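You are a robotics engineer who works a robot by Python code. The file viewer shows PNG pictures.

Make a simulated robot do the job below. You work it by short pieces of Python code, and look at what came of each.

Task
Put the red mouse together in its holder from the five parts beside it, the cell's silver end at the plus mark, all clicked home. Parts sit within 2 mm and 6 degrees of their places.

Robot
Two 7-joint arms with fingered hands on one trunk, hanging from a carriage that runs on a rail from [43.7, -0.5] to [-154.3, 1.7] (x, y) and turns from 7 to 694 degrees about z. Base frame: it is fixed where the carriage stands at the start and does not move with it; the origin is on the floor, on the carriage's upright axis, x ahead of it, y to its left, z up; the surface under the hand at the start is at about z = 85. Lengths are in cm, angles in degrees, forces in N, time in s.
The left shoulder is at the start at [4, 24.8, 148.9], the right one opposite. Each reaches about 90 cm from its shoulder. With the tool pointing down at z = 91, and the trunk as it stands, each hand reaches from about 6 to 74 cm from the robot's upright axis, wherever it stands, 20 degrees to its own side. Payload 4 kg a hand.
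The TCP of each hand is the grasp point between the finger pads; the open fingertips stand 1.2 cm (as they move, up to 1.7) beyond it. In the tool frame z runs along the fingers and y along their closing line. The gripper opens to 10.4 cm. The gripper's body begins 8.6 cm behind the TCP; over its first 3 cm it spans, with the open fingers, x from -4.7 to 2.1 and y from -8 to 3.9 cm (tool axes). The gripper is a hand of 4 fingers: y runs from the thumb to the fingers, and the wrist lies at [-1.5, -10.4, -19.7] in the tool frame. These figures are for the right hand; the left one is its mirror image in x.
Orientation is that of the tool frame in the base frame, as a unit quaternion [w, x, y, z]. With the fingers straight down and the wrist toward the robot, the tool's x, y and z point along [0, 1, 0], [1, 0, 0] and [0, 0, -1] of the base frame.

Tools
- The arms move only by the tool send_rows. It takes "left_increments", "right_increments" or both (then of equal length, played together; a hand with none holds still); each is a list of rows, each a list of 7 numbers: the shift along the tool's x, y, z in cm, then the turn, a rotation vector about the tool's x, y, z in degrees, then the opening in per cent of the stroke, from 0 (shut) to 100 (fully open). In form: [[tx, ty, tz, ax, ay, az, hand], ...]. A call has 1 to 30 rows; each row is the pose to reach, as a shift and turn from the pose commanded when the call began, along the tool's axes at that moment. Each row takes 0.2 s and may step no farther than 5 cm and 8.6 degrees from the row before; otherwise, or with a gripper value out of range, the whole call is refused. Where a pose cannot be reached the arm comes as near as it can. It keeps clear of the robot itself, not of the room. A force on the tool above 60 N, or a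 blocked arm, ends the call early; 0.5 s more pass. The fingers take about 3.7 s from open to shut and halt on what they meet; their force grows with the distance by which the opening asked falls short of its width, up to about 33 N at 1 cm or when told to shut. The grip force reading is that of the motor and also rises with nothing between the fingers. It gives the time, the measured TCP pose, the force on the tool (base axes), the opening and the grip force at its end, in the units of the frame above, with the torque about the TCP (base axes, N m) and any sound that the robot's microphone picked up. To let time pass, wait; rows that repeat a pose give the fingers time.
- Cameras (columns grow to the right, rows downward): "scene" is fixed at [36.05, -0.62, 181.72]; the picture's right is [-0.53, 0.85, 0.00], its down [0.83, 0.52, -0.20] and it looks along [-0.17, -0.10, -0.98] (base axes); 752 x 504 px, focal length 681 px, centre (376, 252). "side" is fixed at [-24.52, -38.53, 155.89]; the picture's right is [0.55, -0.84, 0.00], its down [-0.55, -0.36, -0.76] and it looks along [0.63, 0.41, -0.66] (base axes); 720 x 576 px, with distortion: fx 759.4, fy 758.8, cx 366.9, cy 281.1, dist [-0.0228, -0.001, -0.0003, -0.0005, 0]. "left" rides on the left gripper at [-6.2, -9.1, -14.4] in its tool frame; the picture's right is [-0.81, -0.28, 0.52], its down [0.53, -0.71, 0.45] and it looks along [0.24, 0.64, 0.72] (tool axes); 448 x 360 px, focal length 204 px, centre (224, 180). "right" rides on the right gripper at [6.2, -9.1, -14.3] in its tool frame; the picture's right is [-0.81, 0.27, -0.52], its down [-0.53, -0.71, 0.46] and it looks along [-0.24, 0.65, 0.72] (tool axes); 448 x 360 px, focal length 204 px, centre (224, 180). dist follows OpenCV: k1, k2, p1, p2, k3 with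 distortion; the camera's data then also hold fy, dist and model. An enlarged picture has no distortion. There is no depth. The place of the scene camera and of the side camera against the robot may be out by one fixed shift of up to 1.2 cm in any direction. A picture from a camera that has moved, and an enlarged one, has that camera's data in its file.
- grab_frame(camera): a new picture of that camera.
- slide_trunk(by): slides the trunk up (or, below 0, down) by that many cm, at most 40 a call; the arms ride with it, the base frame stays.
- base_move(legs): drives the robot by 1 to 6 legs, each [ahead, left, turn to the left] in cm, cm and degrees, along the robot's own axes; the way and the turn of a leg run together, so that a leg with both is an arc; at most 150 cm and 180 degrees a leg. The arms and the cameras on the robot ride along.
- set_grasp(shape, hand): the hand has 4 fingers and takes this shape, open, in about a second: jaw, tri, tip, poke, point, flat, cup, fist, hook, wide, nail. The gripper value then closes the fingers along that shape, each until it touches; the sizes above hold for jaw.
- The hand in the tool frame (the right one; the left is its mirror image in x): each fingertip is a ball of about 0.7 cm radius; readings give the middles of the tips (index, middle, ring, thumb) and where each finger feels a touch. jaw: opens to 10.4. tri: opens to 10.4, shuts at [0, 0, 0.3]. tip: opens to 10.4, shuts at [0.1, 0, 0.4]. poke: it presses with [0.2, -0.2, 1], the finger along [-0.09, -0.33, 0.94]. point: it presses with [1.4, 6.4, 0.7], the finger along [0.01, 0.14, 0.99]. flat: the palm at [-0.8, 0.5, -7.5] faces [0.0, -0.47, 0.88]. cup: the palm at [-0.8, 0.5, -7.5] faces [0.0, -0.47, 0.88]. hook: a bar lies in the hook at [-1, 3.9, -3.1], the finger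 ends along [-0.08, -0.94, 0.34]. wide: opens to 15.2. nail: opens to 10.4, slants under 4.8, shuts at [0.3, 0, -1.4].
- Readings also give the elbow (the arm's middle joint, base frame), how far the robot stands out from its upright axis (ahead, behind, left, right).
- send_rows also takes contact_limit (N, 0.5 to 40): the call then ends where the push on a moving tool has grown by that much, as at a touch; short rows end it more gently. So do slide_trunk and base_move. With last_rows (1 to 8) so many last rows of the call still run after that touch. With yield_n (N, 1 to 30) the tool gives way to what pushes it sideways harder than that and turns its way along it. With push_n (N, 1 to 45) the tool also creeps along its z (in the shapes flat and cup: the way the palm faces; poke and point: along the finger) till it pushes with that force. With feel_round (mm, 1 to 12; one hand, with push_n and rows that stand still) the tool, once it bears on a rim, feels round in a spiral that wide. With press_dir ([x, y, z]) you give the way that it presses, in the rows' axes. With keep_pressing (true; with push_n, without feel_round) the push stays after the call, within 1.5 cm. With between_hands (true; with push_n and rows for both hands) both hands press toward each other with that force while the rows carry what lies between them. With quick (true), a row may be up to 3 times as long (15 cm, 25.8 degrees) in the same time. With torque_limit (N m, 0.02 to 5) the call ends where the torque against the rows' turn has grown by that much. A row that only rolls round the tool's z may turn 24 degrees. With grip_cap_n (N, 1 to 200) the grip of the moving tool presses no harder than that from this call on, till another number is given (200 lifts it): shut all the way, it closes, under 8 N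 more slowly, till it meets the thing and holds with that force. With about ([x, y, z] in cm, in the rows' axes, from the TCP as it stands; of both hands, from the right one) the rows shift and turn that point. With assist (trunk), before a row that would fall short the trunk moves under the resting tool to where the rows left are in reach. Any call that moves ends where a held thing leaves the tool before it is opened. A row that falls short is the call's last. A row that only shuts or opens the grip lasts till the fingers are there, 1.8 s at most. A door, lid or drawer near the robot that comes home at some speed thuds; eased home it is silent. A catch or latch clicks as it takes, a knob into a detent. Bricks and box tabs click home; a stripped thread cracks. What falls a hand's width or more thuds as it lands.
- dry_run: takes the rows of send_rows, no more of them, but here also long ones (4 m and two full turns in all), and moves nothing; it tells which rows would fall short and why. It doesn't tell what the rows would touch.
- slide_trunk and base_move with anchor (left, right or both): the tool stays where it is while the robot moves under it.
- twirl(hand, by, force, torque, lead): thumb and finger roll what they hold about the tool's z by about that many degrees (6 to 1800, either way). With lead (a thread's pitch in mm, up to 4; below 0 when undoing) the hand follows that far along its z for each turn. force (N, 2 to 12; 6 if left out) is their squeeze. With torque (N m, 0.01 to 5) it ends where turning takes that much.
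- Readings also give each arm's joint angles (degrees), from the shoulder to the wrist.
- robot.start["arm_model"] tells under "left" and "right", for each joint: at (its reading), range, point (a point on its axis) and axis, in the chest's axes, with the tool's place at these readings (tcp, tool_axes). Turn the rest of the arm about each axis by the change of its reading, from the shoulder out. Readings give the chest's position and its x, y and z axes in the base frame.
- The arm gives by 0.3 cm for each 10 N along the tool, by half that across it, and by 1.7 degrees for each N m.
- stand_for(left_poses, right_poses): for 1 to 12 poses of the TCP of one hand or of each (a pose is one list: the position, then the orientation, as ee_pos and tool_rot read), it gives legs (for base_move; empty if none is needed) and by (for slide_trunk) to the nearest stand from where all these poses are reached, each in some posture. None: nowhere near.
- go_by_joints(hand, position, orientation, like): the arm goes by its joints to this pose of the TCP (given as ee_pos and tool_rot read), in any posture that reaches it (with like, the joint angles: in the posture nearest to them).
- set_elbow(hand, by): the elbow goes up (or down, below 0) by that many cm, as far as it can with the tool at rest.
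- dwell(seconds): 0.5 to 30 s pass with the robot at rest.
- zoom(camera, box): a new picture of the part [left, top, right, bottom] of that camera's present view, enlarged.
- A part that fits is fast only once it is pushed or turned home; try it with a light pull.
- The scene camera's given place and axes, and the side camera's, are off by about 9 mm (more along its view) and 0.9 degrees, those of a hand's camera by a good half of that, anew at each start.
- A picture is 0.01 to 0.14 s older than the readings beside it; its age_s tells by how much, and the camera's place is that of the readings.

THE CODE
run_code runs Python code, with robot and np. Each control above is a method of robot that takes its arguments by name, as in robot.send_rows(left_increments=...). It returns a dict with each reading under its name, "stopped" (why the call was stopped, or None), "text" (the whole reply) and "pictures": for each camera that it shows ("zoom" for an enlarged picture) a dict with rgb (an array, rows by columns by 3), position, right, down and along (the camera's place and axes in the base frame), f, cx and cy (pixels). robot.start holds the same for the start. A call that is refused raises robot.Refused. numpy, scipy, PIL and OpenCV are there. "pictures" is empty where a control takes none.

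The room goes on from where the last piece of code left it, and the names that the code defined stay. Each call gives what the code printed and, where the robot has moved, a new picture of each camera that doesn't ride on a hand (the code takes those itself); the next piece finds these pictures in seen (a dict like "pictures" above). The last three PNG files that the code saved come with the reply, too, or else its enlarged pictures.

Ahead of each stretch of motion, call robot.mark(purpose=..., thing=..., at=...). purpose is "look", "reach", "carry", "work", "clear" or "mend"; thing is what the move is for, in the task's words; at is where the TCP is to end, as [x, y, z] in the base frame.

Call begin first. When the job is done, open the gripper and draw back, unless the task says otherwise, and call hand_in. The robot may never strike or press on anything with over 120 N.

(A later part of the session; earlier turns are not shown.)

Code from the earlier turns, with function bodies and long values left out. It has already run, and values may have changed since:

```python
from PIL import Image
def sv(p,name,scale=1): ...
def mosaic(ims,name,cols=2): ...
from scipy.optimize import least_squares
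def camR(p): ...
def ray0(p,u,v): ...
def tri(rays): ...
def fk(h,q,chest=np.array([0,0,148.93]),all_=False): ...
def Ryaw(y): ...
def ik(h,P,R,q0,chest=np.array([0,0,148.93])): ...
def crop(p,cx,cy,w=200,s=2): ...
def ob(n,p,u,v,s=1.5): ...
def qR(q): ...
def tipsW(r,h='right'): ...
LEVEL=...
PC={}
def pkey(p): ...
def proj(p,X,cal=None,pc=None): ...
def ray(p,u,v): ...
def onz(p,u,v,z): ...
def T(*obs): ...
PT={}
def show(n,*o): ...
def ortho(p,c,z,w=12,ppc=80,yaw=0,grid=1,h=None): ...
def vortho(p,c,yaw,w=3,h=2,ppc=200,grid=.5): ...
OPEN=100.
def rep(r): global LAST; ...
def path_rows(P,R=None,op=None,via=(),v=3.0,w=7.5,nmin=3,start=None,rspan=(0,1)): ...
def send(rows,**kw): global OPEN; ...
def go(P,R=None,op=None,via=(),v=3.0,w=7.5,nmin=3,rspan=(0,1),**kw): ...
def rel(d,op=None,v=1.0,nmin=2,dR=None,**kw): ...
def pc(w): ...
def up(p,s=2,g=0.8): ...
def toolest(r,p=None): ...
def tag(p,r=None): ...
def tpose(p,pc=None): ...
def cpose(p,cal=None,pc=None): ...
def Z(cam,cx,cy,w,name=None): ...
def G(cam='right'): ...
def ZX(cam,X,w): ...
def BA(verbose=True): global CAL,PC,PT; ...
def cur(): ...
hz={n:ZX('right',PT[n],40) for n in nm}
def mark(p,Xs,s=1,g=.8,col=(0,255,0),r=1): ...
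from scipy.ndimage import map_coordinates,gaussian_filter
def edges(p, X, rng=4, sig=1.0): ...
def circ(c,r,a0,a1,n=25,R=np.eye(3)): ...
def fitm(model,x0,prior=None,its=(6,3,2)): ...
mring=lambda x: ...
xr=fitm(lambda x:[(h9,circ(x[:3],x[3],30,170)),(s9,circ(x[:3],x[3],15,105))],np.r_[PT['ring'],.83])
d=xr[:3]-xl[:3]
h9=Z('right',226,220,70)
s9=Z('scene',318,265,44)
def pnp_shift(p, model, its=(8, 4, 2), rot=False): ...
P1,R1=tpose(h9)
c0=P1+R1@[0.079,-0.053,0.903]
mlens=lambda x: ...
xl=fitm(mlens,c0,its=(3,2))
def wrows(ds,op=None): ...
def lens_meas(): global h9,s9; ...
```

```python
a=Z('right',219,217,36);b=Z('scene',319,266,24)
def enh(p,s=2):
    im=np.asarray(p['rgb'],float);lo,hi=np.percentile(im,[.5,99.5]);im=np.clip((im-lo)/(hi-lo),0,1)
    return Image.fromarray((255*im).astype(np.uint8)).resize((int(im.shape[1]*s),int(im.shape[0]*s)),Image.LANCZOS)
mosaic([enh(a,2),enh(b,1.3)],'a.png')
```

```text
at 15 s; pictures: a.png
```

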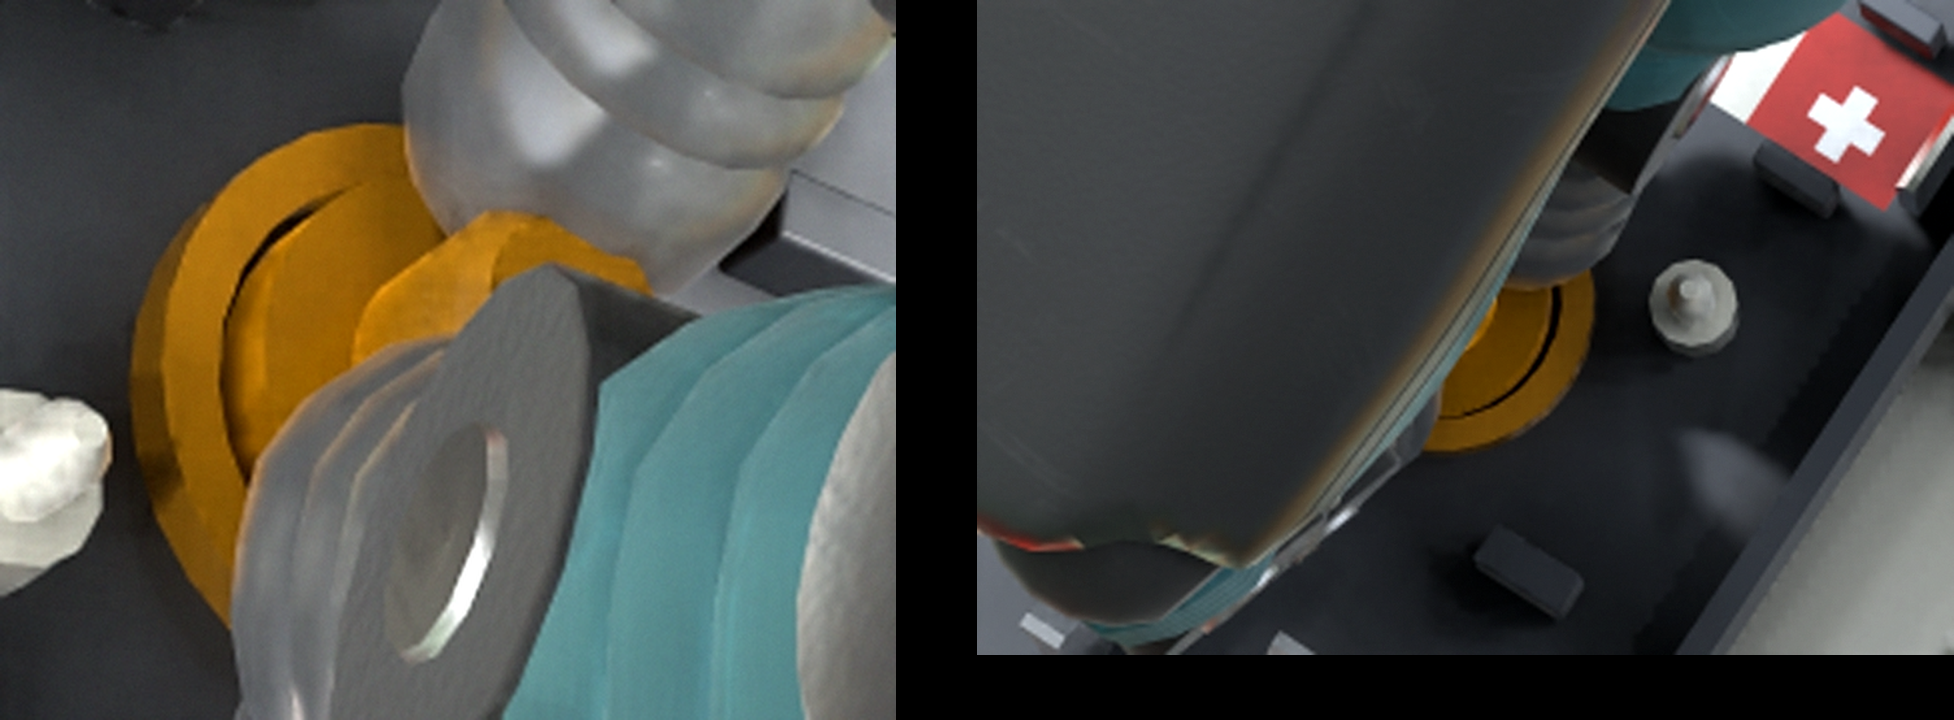

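```python
robot.mark(purpose='work',thing='lens, press home in its ring',at=[25.45,-17.3,87.05])
r=send(wrows([[-.025,.035,0]]*5),push_n=8)
print([l for l in r['text'].split('\n') if not l.startswith(('left','right_','chest','trunk','robot','stands'))])
lens_meas()
```

```text
t 16.1 stopped None | pos [25.57, -17.3, 87.23] yaw -9.82 z-axis [ 0.002  0.004 -1.   ] | F [0.7, 0.0, 8.7] w 0.47 gf 5.8
   tips [[0.06, 0.89, 0.39], [-0.98, -0.12, -5.78], [-2.48, -0.41, -6.44], [0.06, -0.99, 0.26]] q [-20.8, 36.9, -47.4, 109.3, -32.8, -57.0, 83.2] elbow [-3.84, -42.81, 122.48]
    {'left_mean force': [-0.07, -0.24, -0.02], 'right_mean force': [-0.53, -0.64, 6.74], 'right_touch': [[0.1, 0.61, 0.74], None, None, [0.08, -0.64, 0.39]], "right joints allow a turn about the tool's z of": [100.0, -110.0]}
['time: 16.1', "right joints allow a turn about the tool's z of: [100.0, -110.0]"]
pose corr [-0.069  0.017 -0.023 -0.001 -0.     0.   ] rms 0.4
[ 25.508 -17.2    86.234]
fit [ 25.501 -17.186  86.189] rms 0.75 n 38 sd [0.006 0.005 0.018]
[-0.05  -0.005 -0.092] [-0.057  0.008 -0.137]
at 16 s; pictures: scene, side, a.png
```

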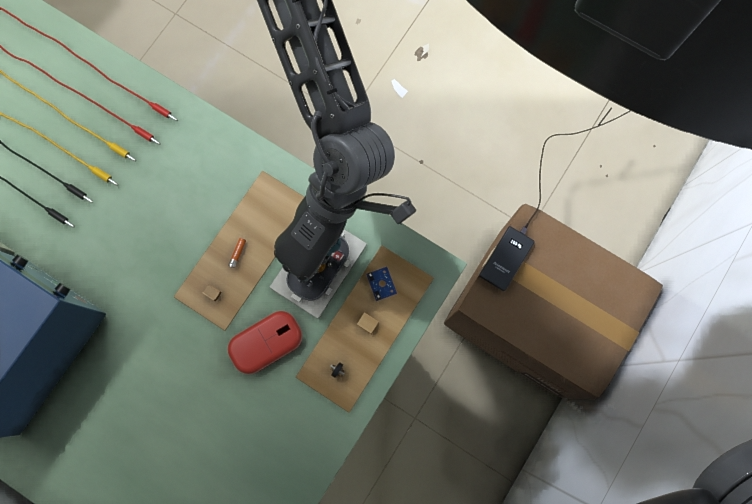

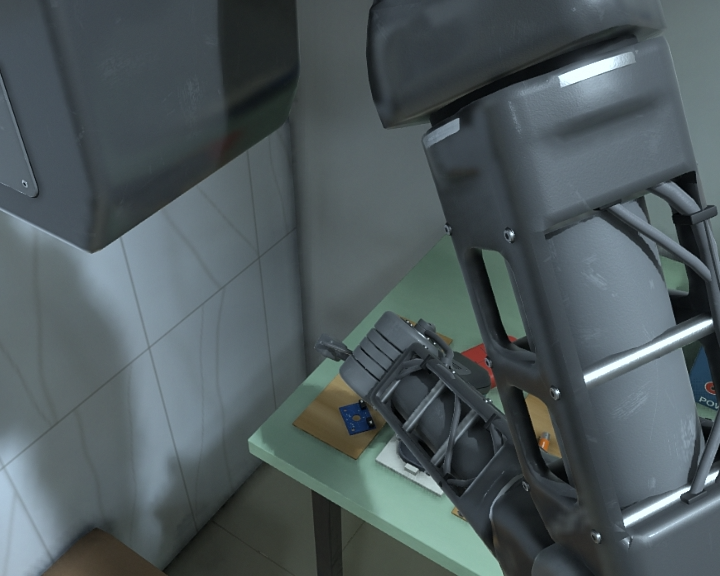

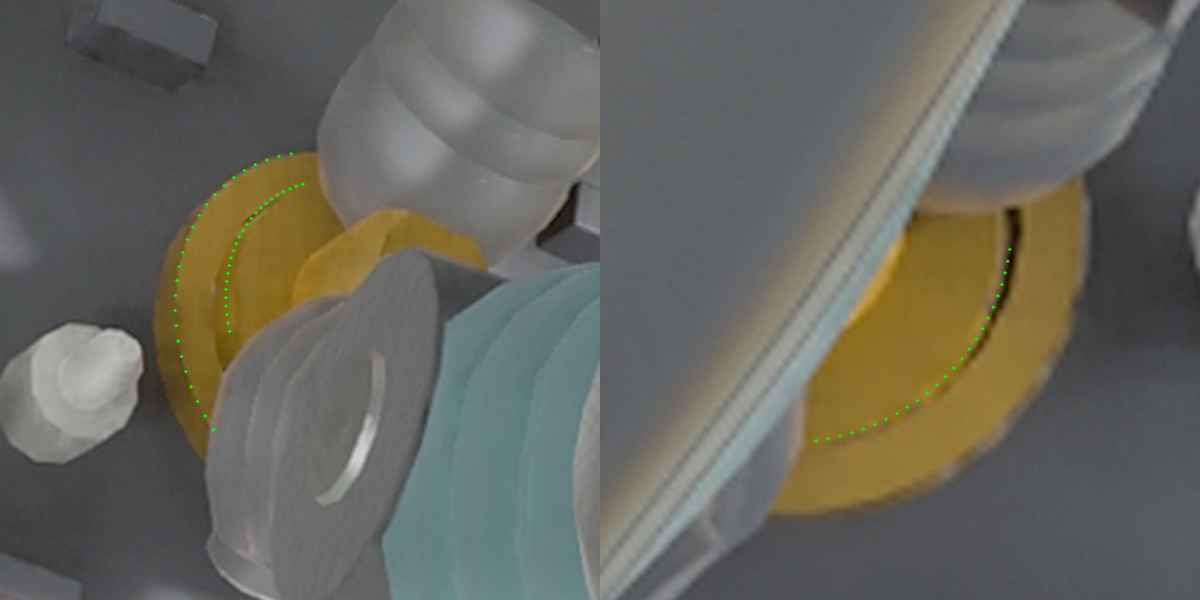

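```python
def extra(r): print([l for l in r['text'].split('\n') if not l.startswith(('left','right','chest','trunk','robot','stands'))])
r=send(wrows([[0,0,0]]*5),push_n=16);extra(r)
lens_meas()
```

```text
t 17.3 stopped None | pos [25.68, -17.34, 87.04] yaw -9.82 z-axis [ 0.006  0.005 -1.   ] | F [-1.1, -0.5, 15.5] w 0.47 gf 5.9
   tips [[0.09, 0.85, 0.4], [-0.98, -0.12, -5.78], [-2.54, -0.35, -6.49], [0.01, -1.09, 0.37]] q [-20.9, 36.7, -47.3, 109.2, -32.9, -56.9, 83.3] elbow [-3.78, -42.71, 122.64]
    {'left_mean force': [0.23, -0.12, -0.17], 'right_mean force': [-1.24, -0.82, 14.14], 'right_touch': [[0.13, 0.65, 0.65], None, None, [0.13, -0.8, 0.61]], "right joints allow a turn about the tool's z of": [100.0, -110.0]}
['time: 17.3']
pose corr [-0.037 -0.017 -0.005 -0.001  0.     0.   ] rms 0.39
[ 25.583 -17.196  86.175]
fit [ 25.585 -17.188  86.196] rms 0.9 n 26 sd [0.007 0.006 0.022]
[-0.134 -0.003 -0.1  ] [-0.132  0.004 -0.079]
at 17 s; pictures: scene, side, a.png
```

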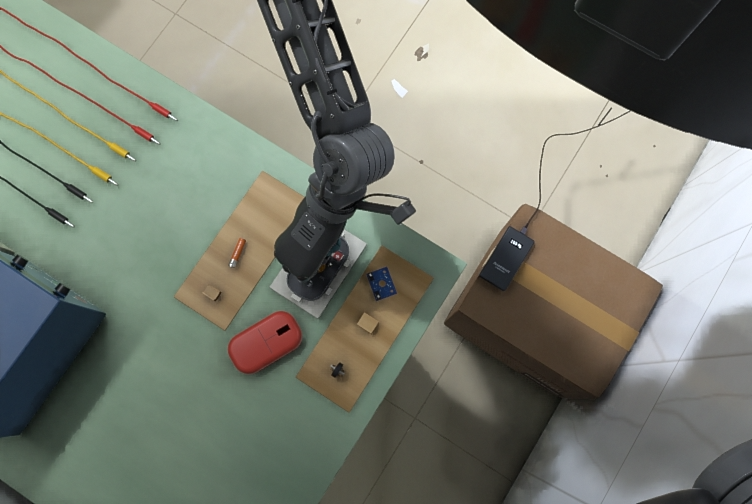

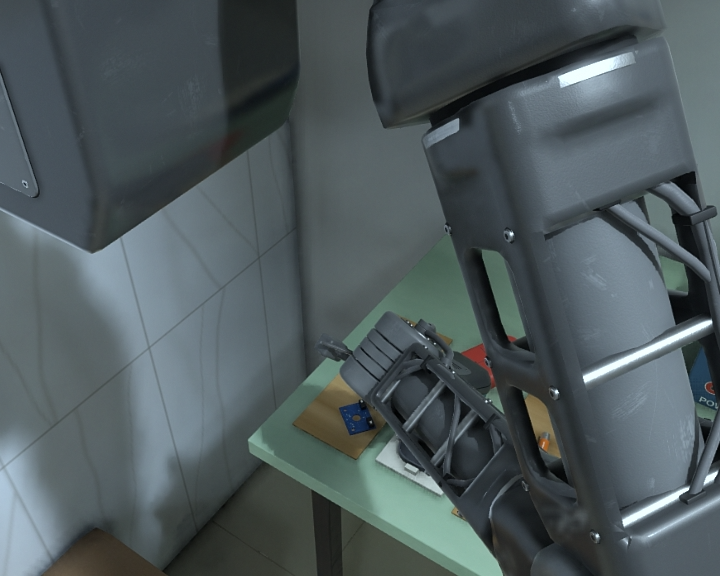

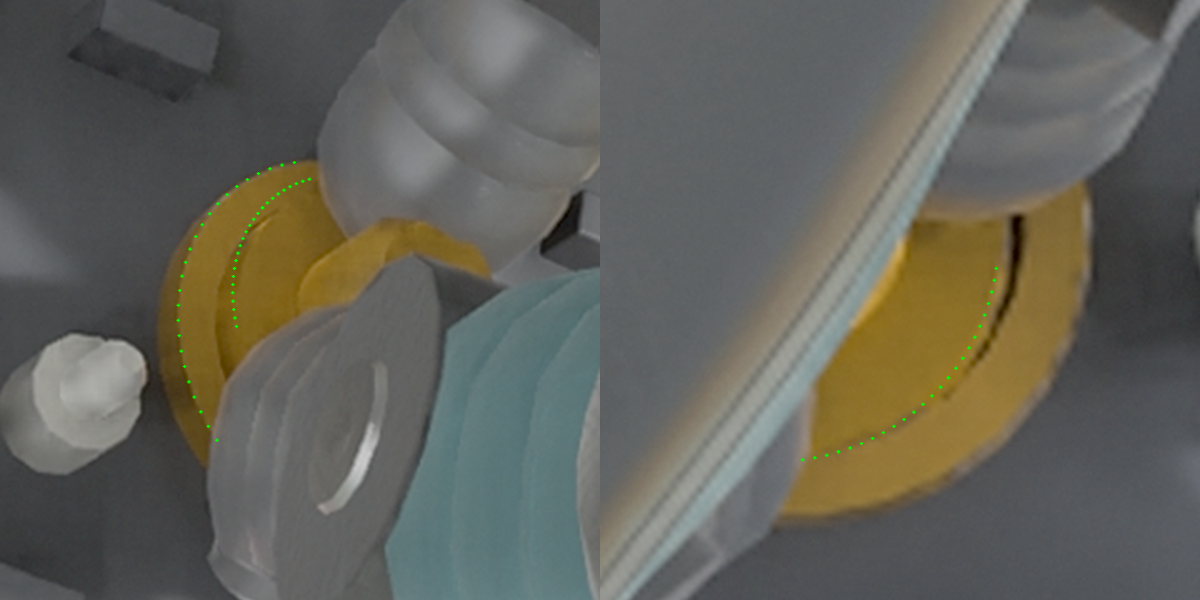

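```python
robot.mark(purpose='clear',thing='lens',at=[25.4,-17.2,89])
r=send(wrows([[-.05,0,.25],[-.05,0,.3],[-.05,0,.4],[-.05,0,1.0],[-.05,0,2.2]],[pc(1.0),pc(1.6),pc(1.8),pc(1.9),pc(2.2)]));extra(r)
pcb=PT['pcb_c'].copy()
robot.mark(purpose='reach',thing='circuit board',at=[float(pcb[0]),float(pcb[1]),86.0])
P0,R0=cur()
r=go([pcb[0],pcb[1],92],51.9,pc(5.5),via=[[P0[0],P0[1],93]],v=2.5)
r=rep(robot.set_grasp(shape='nail',hand='right'));OPEN=100.
h=G();sv(h,'a.png',2)
a=Z('side',436,436,70);b=Z('scene',318,266,70);mosaic([a['rgb'],b['rgb']],'b.png')
```

```text
t 19.2 stopped None | pos [25.45, -17.24, 88.57] yaw -9.82 z-axis [-0.001  0.002 -1.   ] | F [0.4, 0.5, -0.9] w 2.67 gf 6.2
   tips [[0.02, 2.08, 0.39], [-0.79, -0.47, -4.78], [-2.41, -0.67, -5.54], [0.02, -1.78, 0.36]] q [-21.8, 38.0, -46.8, 112.5, -31.7, -58.8, 81.8] elbow [-4.17, -43.16, 122.79]
    {"right joints allow a turn about the tool's z of": [100.0, -100.0]}
['time: 19.2']
t 21.8 stopped None | pos [22.99, -8.18, 92.08] yaw 51.46 z-axis [-0.001 -0.008 -1.   ] | F [0.2, -0.4, 0.3] w 5.41 gf 0.1
   tips [[-0.01, 3.34, 0.39], [-0.88, -0.42, -4.76], [-2.41, -0.67, -5.54], [-0.15, -3.6, 0.24]] q [3.0, 49.4, -70.9, 118.1, -1.0, -38.4, 31.2] elbow [6.44, -47.77, 125.63]
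    {"right joints allow a turn about the tool's z of": [130.0, -260.0]}
t 22.7 stopped None | pos [23.01, -8.18, 92.09] yaw 51.46 z-axis [ 0.002 -0.007 -1.   ] | F [0.6, 0.2, -0.3] w 9.27 gf 0.0
   tips [[0.06, 5.9, 0.15], [-0.88, -0.42, -4.76], [-2.41, -0.67, -5.54], [0.01, -5.94, 0.21]] q [3.0, 49.4, -70.9, 118.1, -1.0, -38.4, 31.2] elbow [6.44, -47.77, 125.63]
at 23 s; pictures: scene, side, a.png, b.png
```

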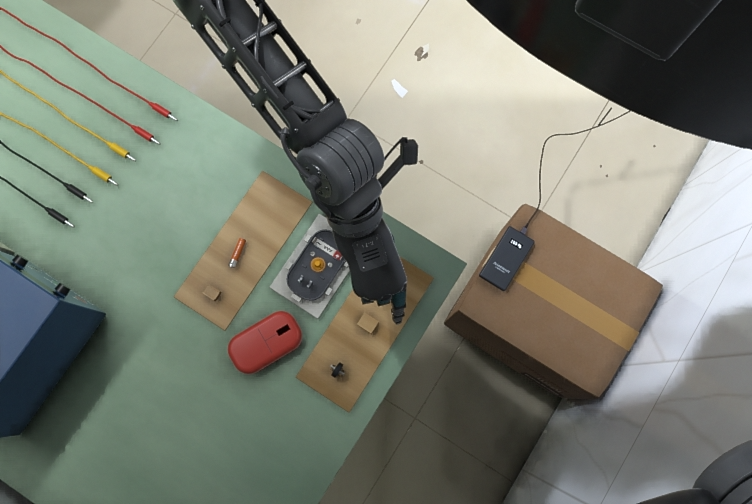

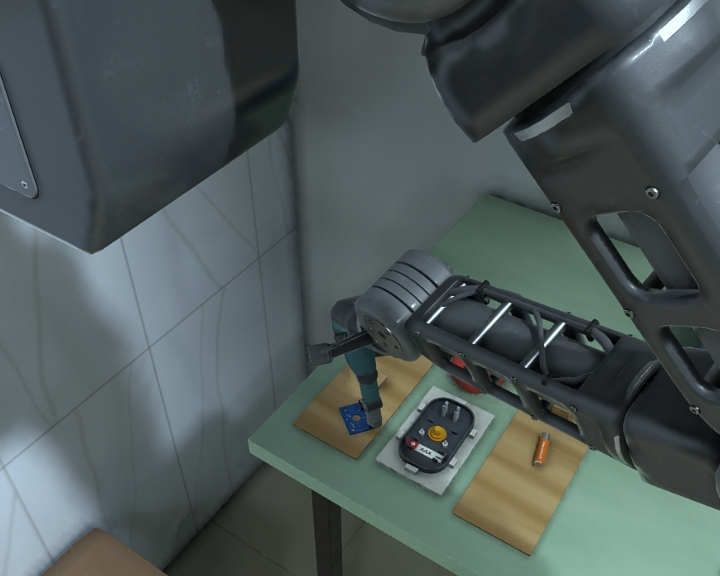

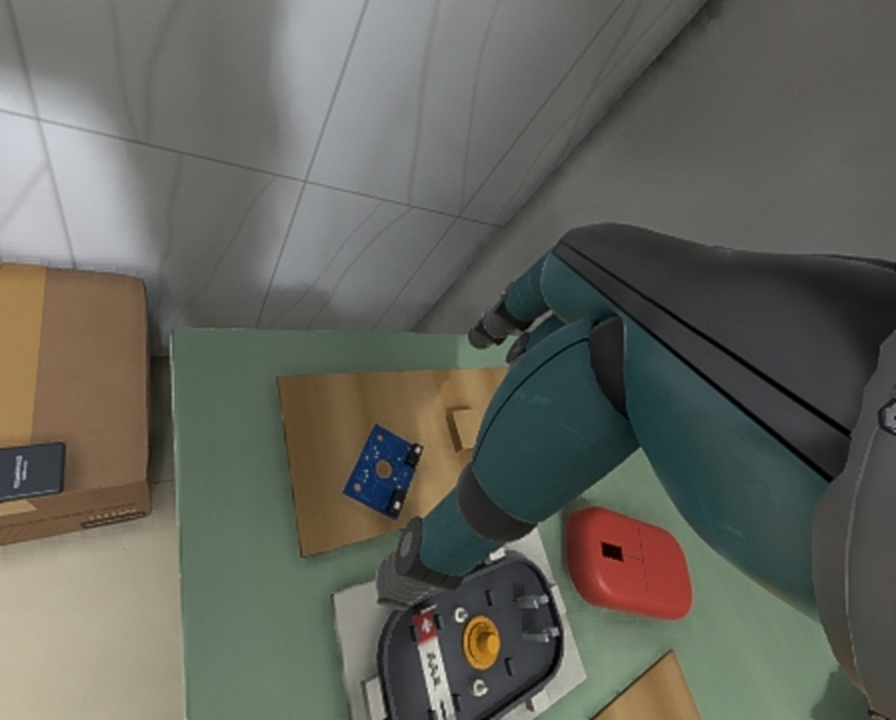

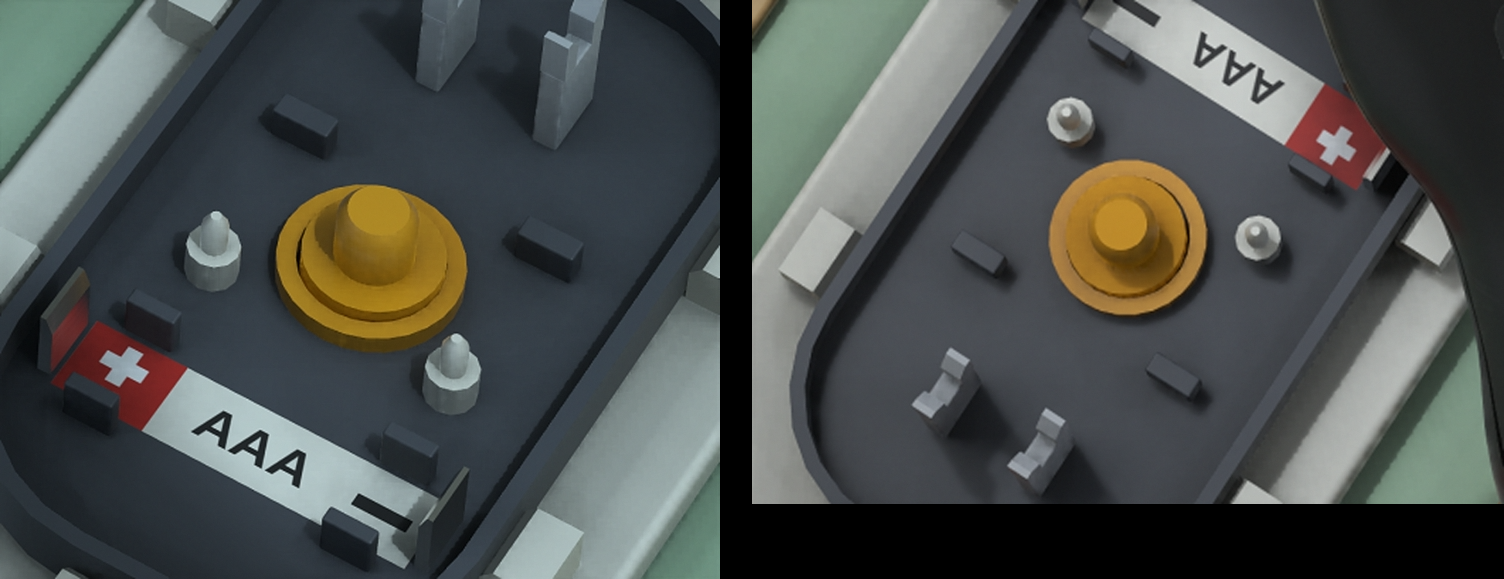

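```python
bd1,bs1=a,b
for n,(u,v),(u2,v2) in [('postP2',(216,216),(1255-752,233)),('postM2',(456,339),(1066-752,113)),('lens2',(378.5,211),(1121-752,225)),('plus2',(123.5,367),(1336-752,146))]:
    ob(n,bd1,u,v);ob(n,bs1,u2,v2)
LEVEL.append(['postP2','postM2'])
q1=ZX('right',PT['pcb_c'],64);q2=ZX('right',PT['ring']+[-.8,0,0],64);q3=ZX('right',PT['shS1'],64);q4=ZX('right',PT['mLc'],40)
mosaic([up(q1),up(q2),up(q3),up(q4)],'a.png')
for p,ns in ((q1,['pcb_h1','pcb_h2','pcb_c','pcb_k1','pcb_k2']),(q3,['shT','shL1','shL2']),(q4,['mLc'])):
    for n in ns: print(n,proj(p,PT[n])*2)
```

```text
pcb_h1 [266.259 484.184]
pcb_h2 [423.253 139.491]
pcb_c [447.619 359.742]
pcb_k1 [158.932 524.048]
pcb_k2 [387.981  41.895]
shT [583.469 350.807]
shL1 [621.629 604.767]
shL2 [550.913 118.617]
mLc [446.755 359.576]
at 23 s; pictures: a.png
```

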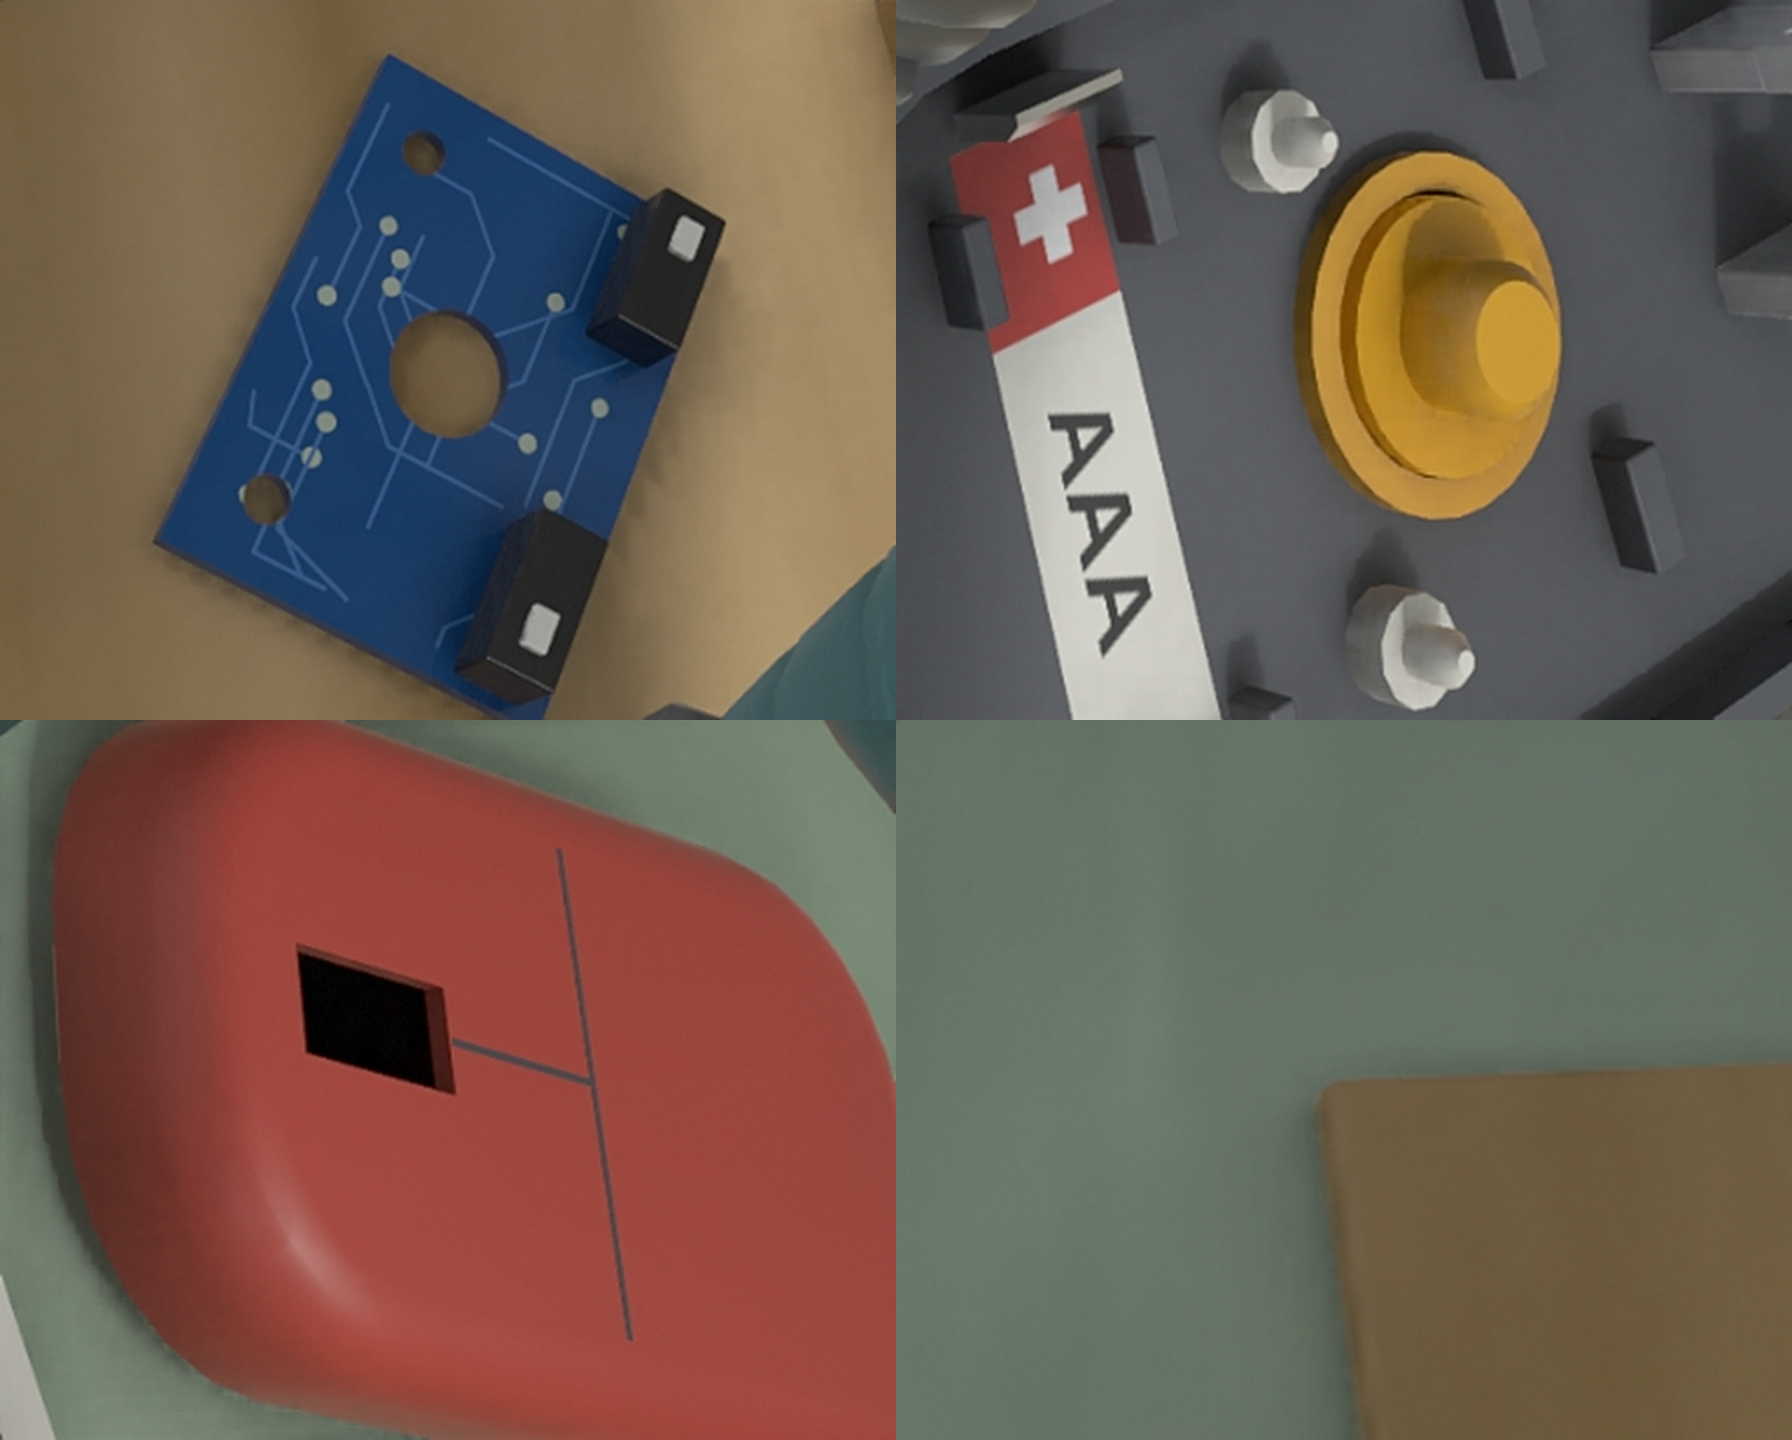

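```python
for n,p,u,v in [('pcb_h1',q1,267,499.5),('pcb_h2',q1,423.5,153),('pcb_c',q1,449,374),('pcb_k1',q1,160,540),('pcb_k2',q1,389,54),('sw1',q1,541,629),('sw2',q1,687.5,237),
   ('postP2',q2,1329-896,142),('postM2',q2,1466-896,660),('lens2',q2,1519-896,341),('plus2',q2,1051-896,214),
   ('shT',q3,593,1083-720),('shL1',q3,630,1339-720),('shL2',q3,559,849-720),('shS1',q3,456,1095-720),('shS2',q3,305,1052-720),('shS3',q3,296,943-720),('shS4',q3,443,987-720)]:
    ob(n,p,u/2,v/2,1)
ob('mLc',q4,(1338-896)/2,(1098-720)/2,3)
sd=BA()
for n in ['pcb_c','pcb_h1','pcb_h2','postP2','postM2','lens2','plus2','mLa','shT']: print(n,PT[n],sd[n])
pcb=PT['pcb_c'].copy();d=PT['pcb_k2']-PT['pcb_k1'];ypcb=np.degrees(np.arctan2(d[1],d[0]));print(ypcb)
tgt=np.r_[(pcb-Ryaw(ypcb)@[0.15,-0.1,0])[:2],87.0]
r=go(tgt,ypcb,pc(4.75))
a=ZX('side',pcb+[0,0,1.5],90);b=Z('right',226,215,130);up(a,1.5).save('a.png');up(b,2.5).save('b.png')
```

```text
cost 27.705107148797204 360
scene [-0.597 -0.399 -0.429  0.059  0.161 -0.302] [0.236 0.268 0.106 0.16  0.14  0.089]
side [ 0.77   0.45   0.211  0.009  0.463 -0.11 ] [0.136 0.109 0.101 0.069 0.09  0.066]
right [ 0.047  0.347  0.676 -0.412 -0.385 -0.165] [0.031 0.04  0.066 0.098 0.073 0.076]
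[ 12.32 -11.31 106.54] [ 0.017  0.027 -0.02   0.02   0.014 -0.009]
[ 17.45  -9.52 102.74] [ 0.009 -0.015  0.001 -0.018  0.009  0.019]
[ 25.61 -23.83 126.13] [-0.011 -0.015  0.022  0.013  0.008 -0.03 ]
[ 39.56   1.35 103.89] [-0.019  0.023 -0.008 -0.011  0.013  0.018]
[ 39.65   1.44 100.59] [-0.002 -0.022  0.01  -0.     0.     0.   ]
  big postP scene [-0.85  -2.995]
  big postP scene [2.114 3.456]
tips res [ 0.372 -1.22  -0.004  0.128  0.5    2.149 -1.378 -1.136]
pcb_c [22.85  -8.045 85.335] [0.046 0.035 0.059]
pcb_h1 [21.219 -8.669 85.333] [0.046 0.035 0.059]
pcb_h2 [23.072 -6.301 85.335] [0.047 0.035 0.059]
postP2 [ 24.631 -15.753  86.699] [0.043 0.031 0.057]
postM2 [ 24.612 -18.752  86.7  ] [0.043 0.031 0.056]
lens2 [ 25.52 -17.28  86.92] [0.043 0.03  0.058]
plus2 [ 22.949 -15.606  85.772] [0.044 0.032 0.061]
mLa [ 40.476 -11.299  85.098] [0.046 0.032 0.058]
shT [ 38.538 -17.481  87.025] [0.045 0.031 0.056]
52.054383417665434
t 25.5 stopped None | pos [23.02, -7.84, 86.9] yaw 51.97 z-axis [-0.002  0.001 -1.   ] | F [0.5, -0.1, -0.4] w 5.45 gf 4.4
   tips [[0.08, 2.89, -1.0], [-0.96, -0.38, -4.95], [-2.53, -0.69, -5.78], [0.0, -3.11, -0.84]] q [2.2, 44.7, -71.1, 107.3, -2.7, -31.4, 30.8] elbow [6.01, -45.76, 123.52]
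    {"right joints allow a turn about the tool's z of": [120.0, -50.0]}
at 26 s; pictures: scene, side, a.png, b.png
```

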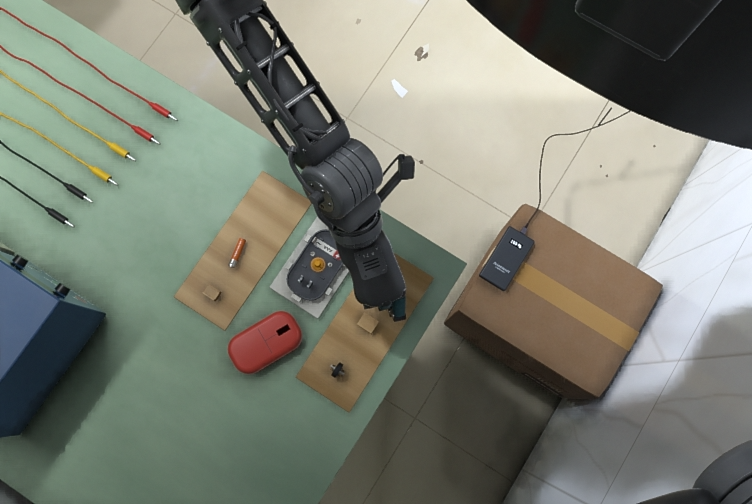

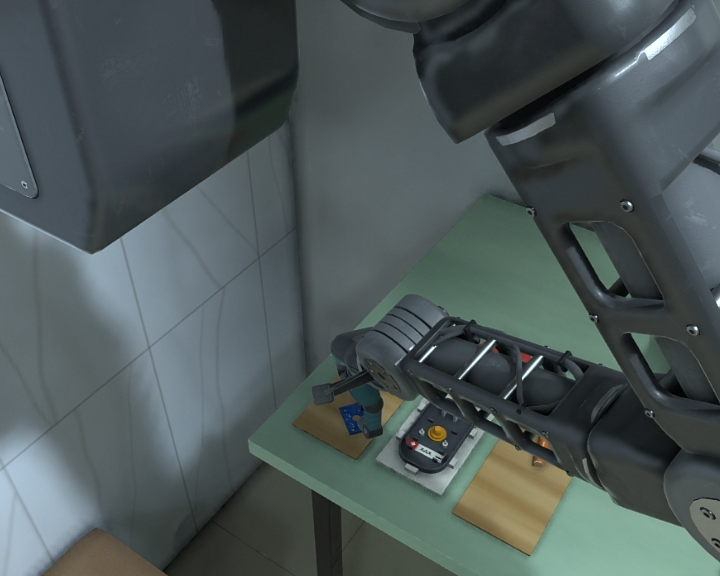

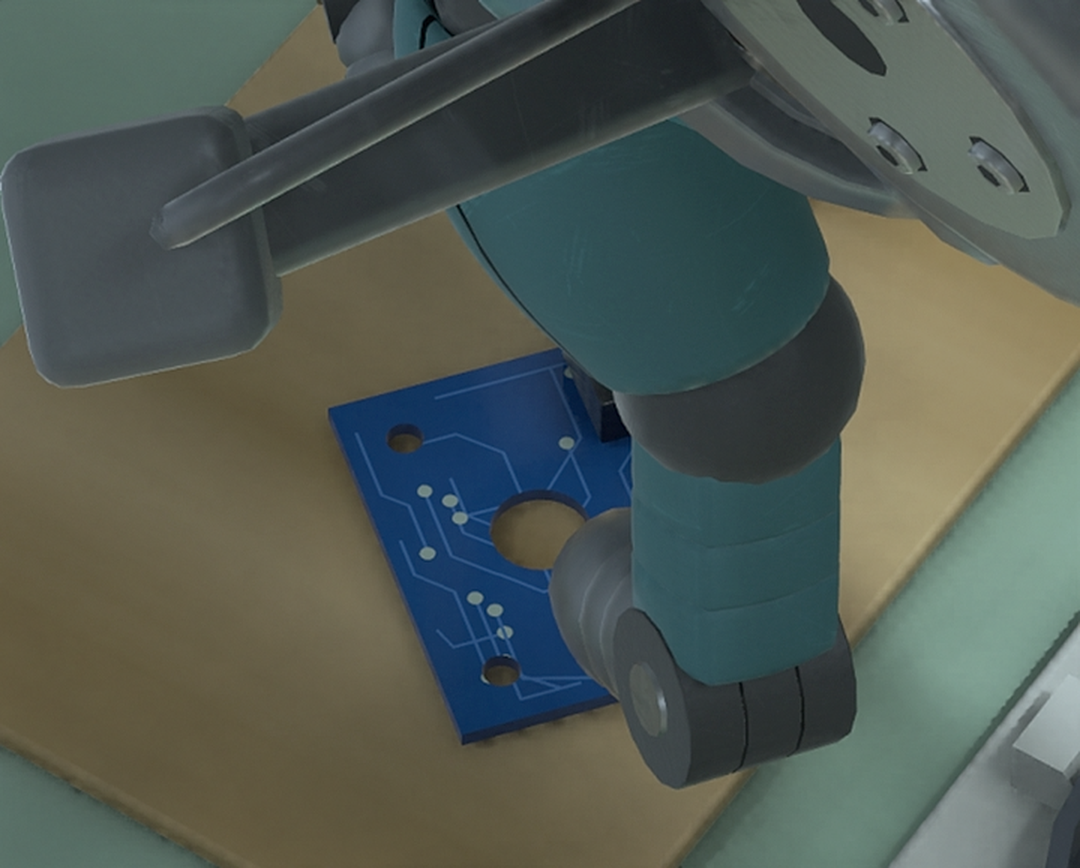

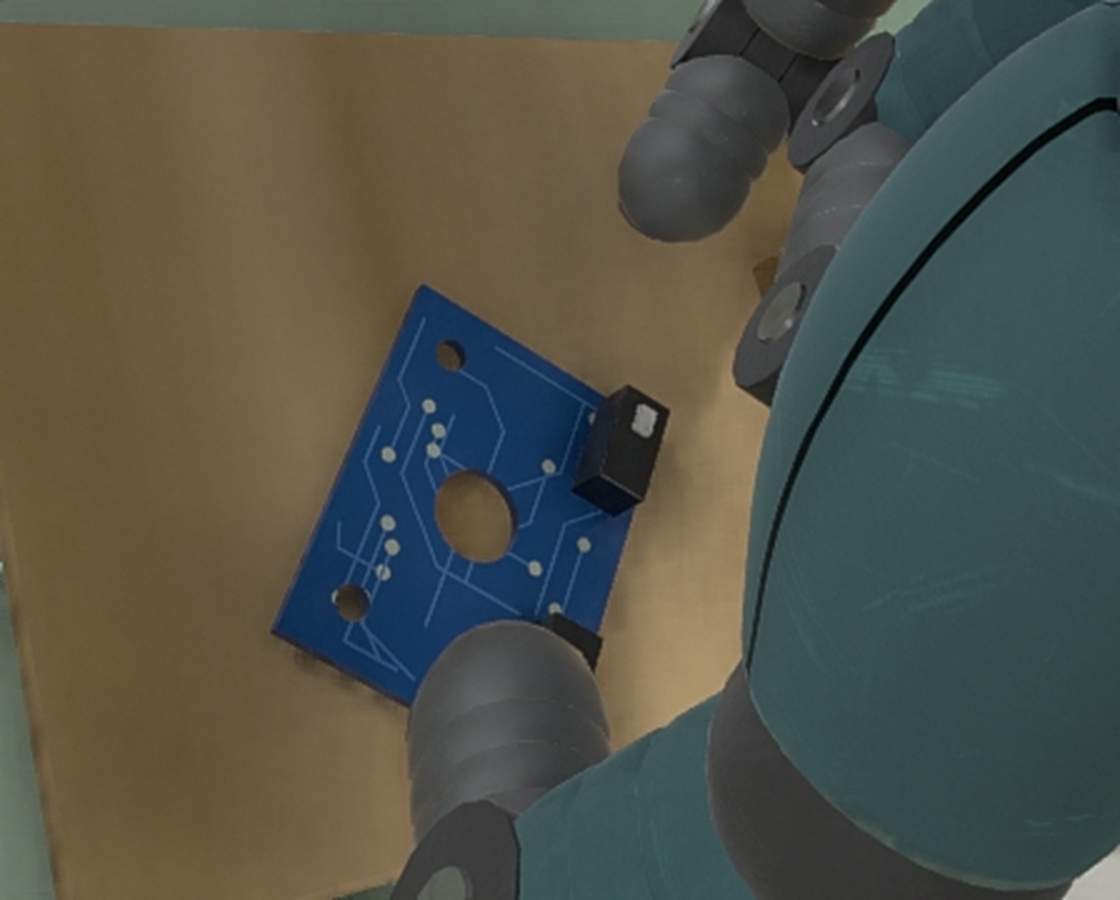

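```python
def tips_now():
    P0,R0=cur();acc=[]
    for k in range(5):
        dw=np.ones(3)*(k-2)*.02;r=robot.dry_run(right_increments=[[*map(float,R0.T@dw),0,0,0,OPEN]])
        acc.append(np.array(r['right fingertips at the last pose, as now bent (base frame)'])-dw)
    return np.mean(acc,0)
tw=tips_now();P0,R0=cur();print(tw,(tw-P0)@R0)
def pnp(p,obs):
    k=pkey(p)
    def f(y):
        PC[k]=y
        return np.concatenate([(proj(q,X)-[u,v]) for q,X,u,v in obs]+[y/np.array([.06,.06,.06,.08,.08,.08])])
    s=least_squares(f,PC.get(k,np.zeros(6)));PC[k]=s.x;print('pnp',s.x,s.fun[:-6].std().round(2))
pnp(b,[(b,PT[n],u/2.5,v/2.5) for n,u,v in [('pcb_h1',352,602),('pcb_h2',450,356),('pcb_c',476,516),('pcb_k1',276,630),('pcb_k2',424,284),('sw2',645,420)]])
P1,R1=tpose(b);print(P1,R1.T@(pcb-P1))
o,d=ray(b,684/2.5,176/2.5);print(proj(b,tw[[0,3]])*2.5)
print(R1.T@(T((b,508/2.5,722/2.5),(a,632/1.5,590/1.5))[0]-P1))
```

```text
[[ 24.78  -5.44  87.92]
 [ 23.42  -8.84  91.7 ]
 [ 24.52 -10.04  92.6 ]
 [ 20.92 -10.42  87.9 ]] [[ 0.126  3.014 -0.973]
 [-0.888 -0.505 -4.754]
 [-2.491 -0.773 -5.658]
 [ 0.098 -3.287 -0.949]]
pnp [-0.027  0.017 -0.006 -0.     0.001  0.003] 0.23
[22.973 -7.862 86.926] [-0.021 -0.218  1.592]
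[[685.624 172.494]
 [507.856 738.784]]
[ 0.073 -3.146 -0.977]
at 26 s; pictures: scene, side
```

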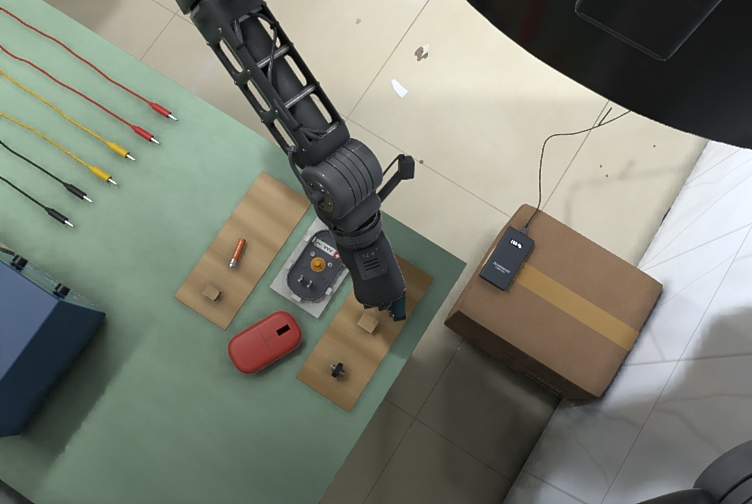

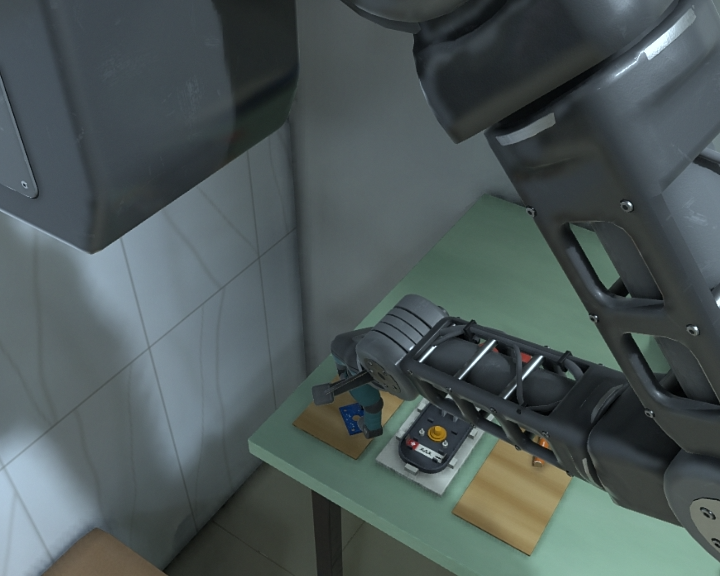

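```python
r=send([[-.07,-.06,.5,0,0,0,OPEN],[-.13,-.12,1.15,0,0,0,OPEN],[-.13,-.12,1.6,0,0,0,OPEN]])
r=send([[0,0,0,0,0,0,OPEN]]*3,push_n=3)
b0=Z('right',226,215,130)
if r['right_ft_force'][2]>1.5:
    r=send([[0,0,0,0,0,0,0]]*3,push_n=3,grip_cap_n=5);extra(r)
a=ZX('side',pcb+[0,0,.5],70);b=Z('right',226,215,130);up(a,1.5).save('a.png');mosaic([up(b0,2),up(b,2)],'b.png')
```

```text
t 26.7 stopped None | pos [22.92, -8.1, 85.31] yaw 51.97 z-axis [-0.002  0.001 -1.   ] | F [0.2, 0.0, -0.9] w 4.73 gf 0.1
   tips [[0.09, 3.1, -1.38], [-0.87, -0.38, -4.82], [-2.51, -0.69, -5.49], [0.06, -3.09, -1.55]] q [1.8, 43.3, -71.0, 103.9, -3.5, -29.2, 30.8] elbow [5.81, -45.16, 123.49]
    {"right joints allow a turn about the tool's z of": [110.0, -50.0]}
t 27.6 stopped None | pos [22.94, -8.2, 84.96] yaw 51.97 z-axis [-0.002  0.001 -1.   ] | F [0.9, 0.0, -0.4] w 4.71 gf 0.1
   tips [[0.09, 3.1, -1.38], [-0.91, -0.37, -4.7], [-2.51, -0.69, -5.49], [0.06, -3.09, -1.55]] q [1.7, 43.0, -70.9, 103.2, -3.6, -28.8, 30.8] elbow [5.87, -44.7, 123.36]
    {'left_mean force': [0.03, -0.17, -0.11], 'right_mean force': [0.29, 0.09, 0.42], "right joints allow a turn about the tool's z of": [110.0, -50.0]}
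at 28 s; pictures: scene, side, a.png, b.png
```

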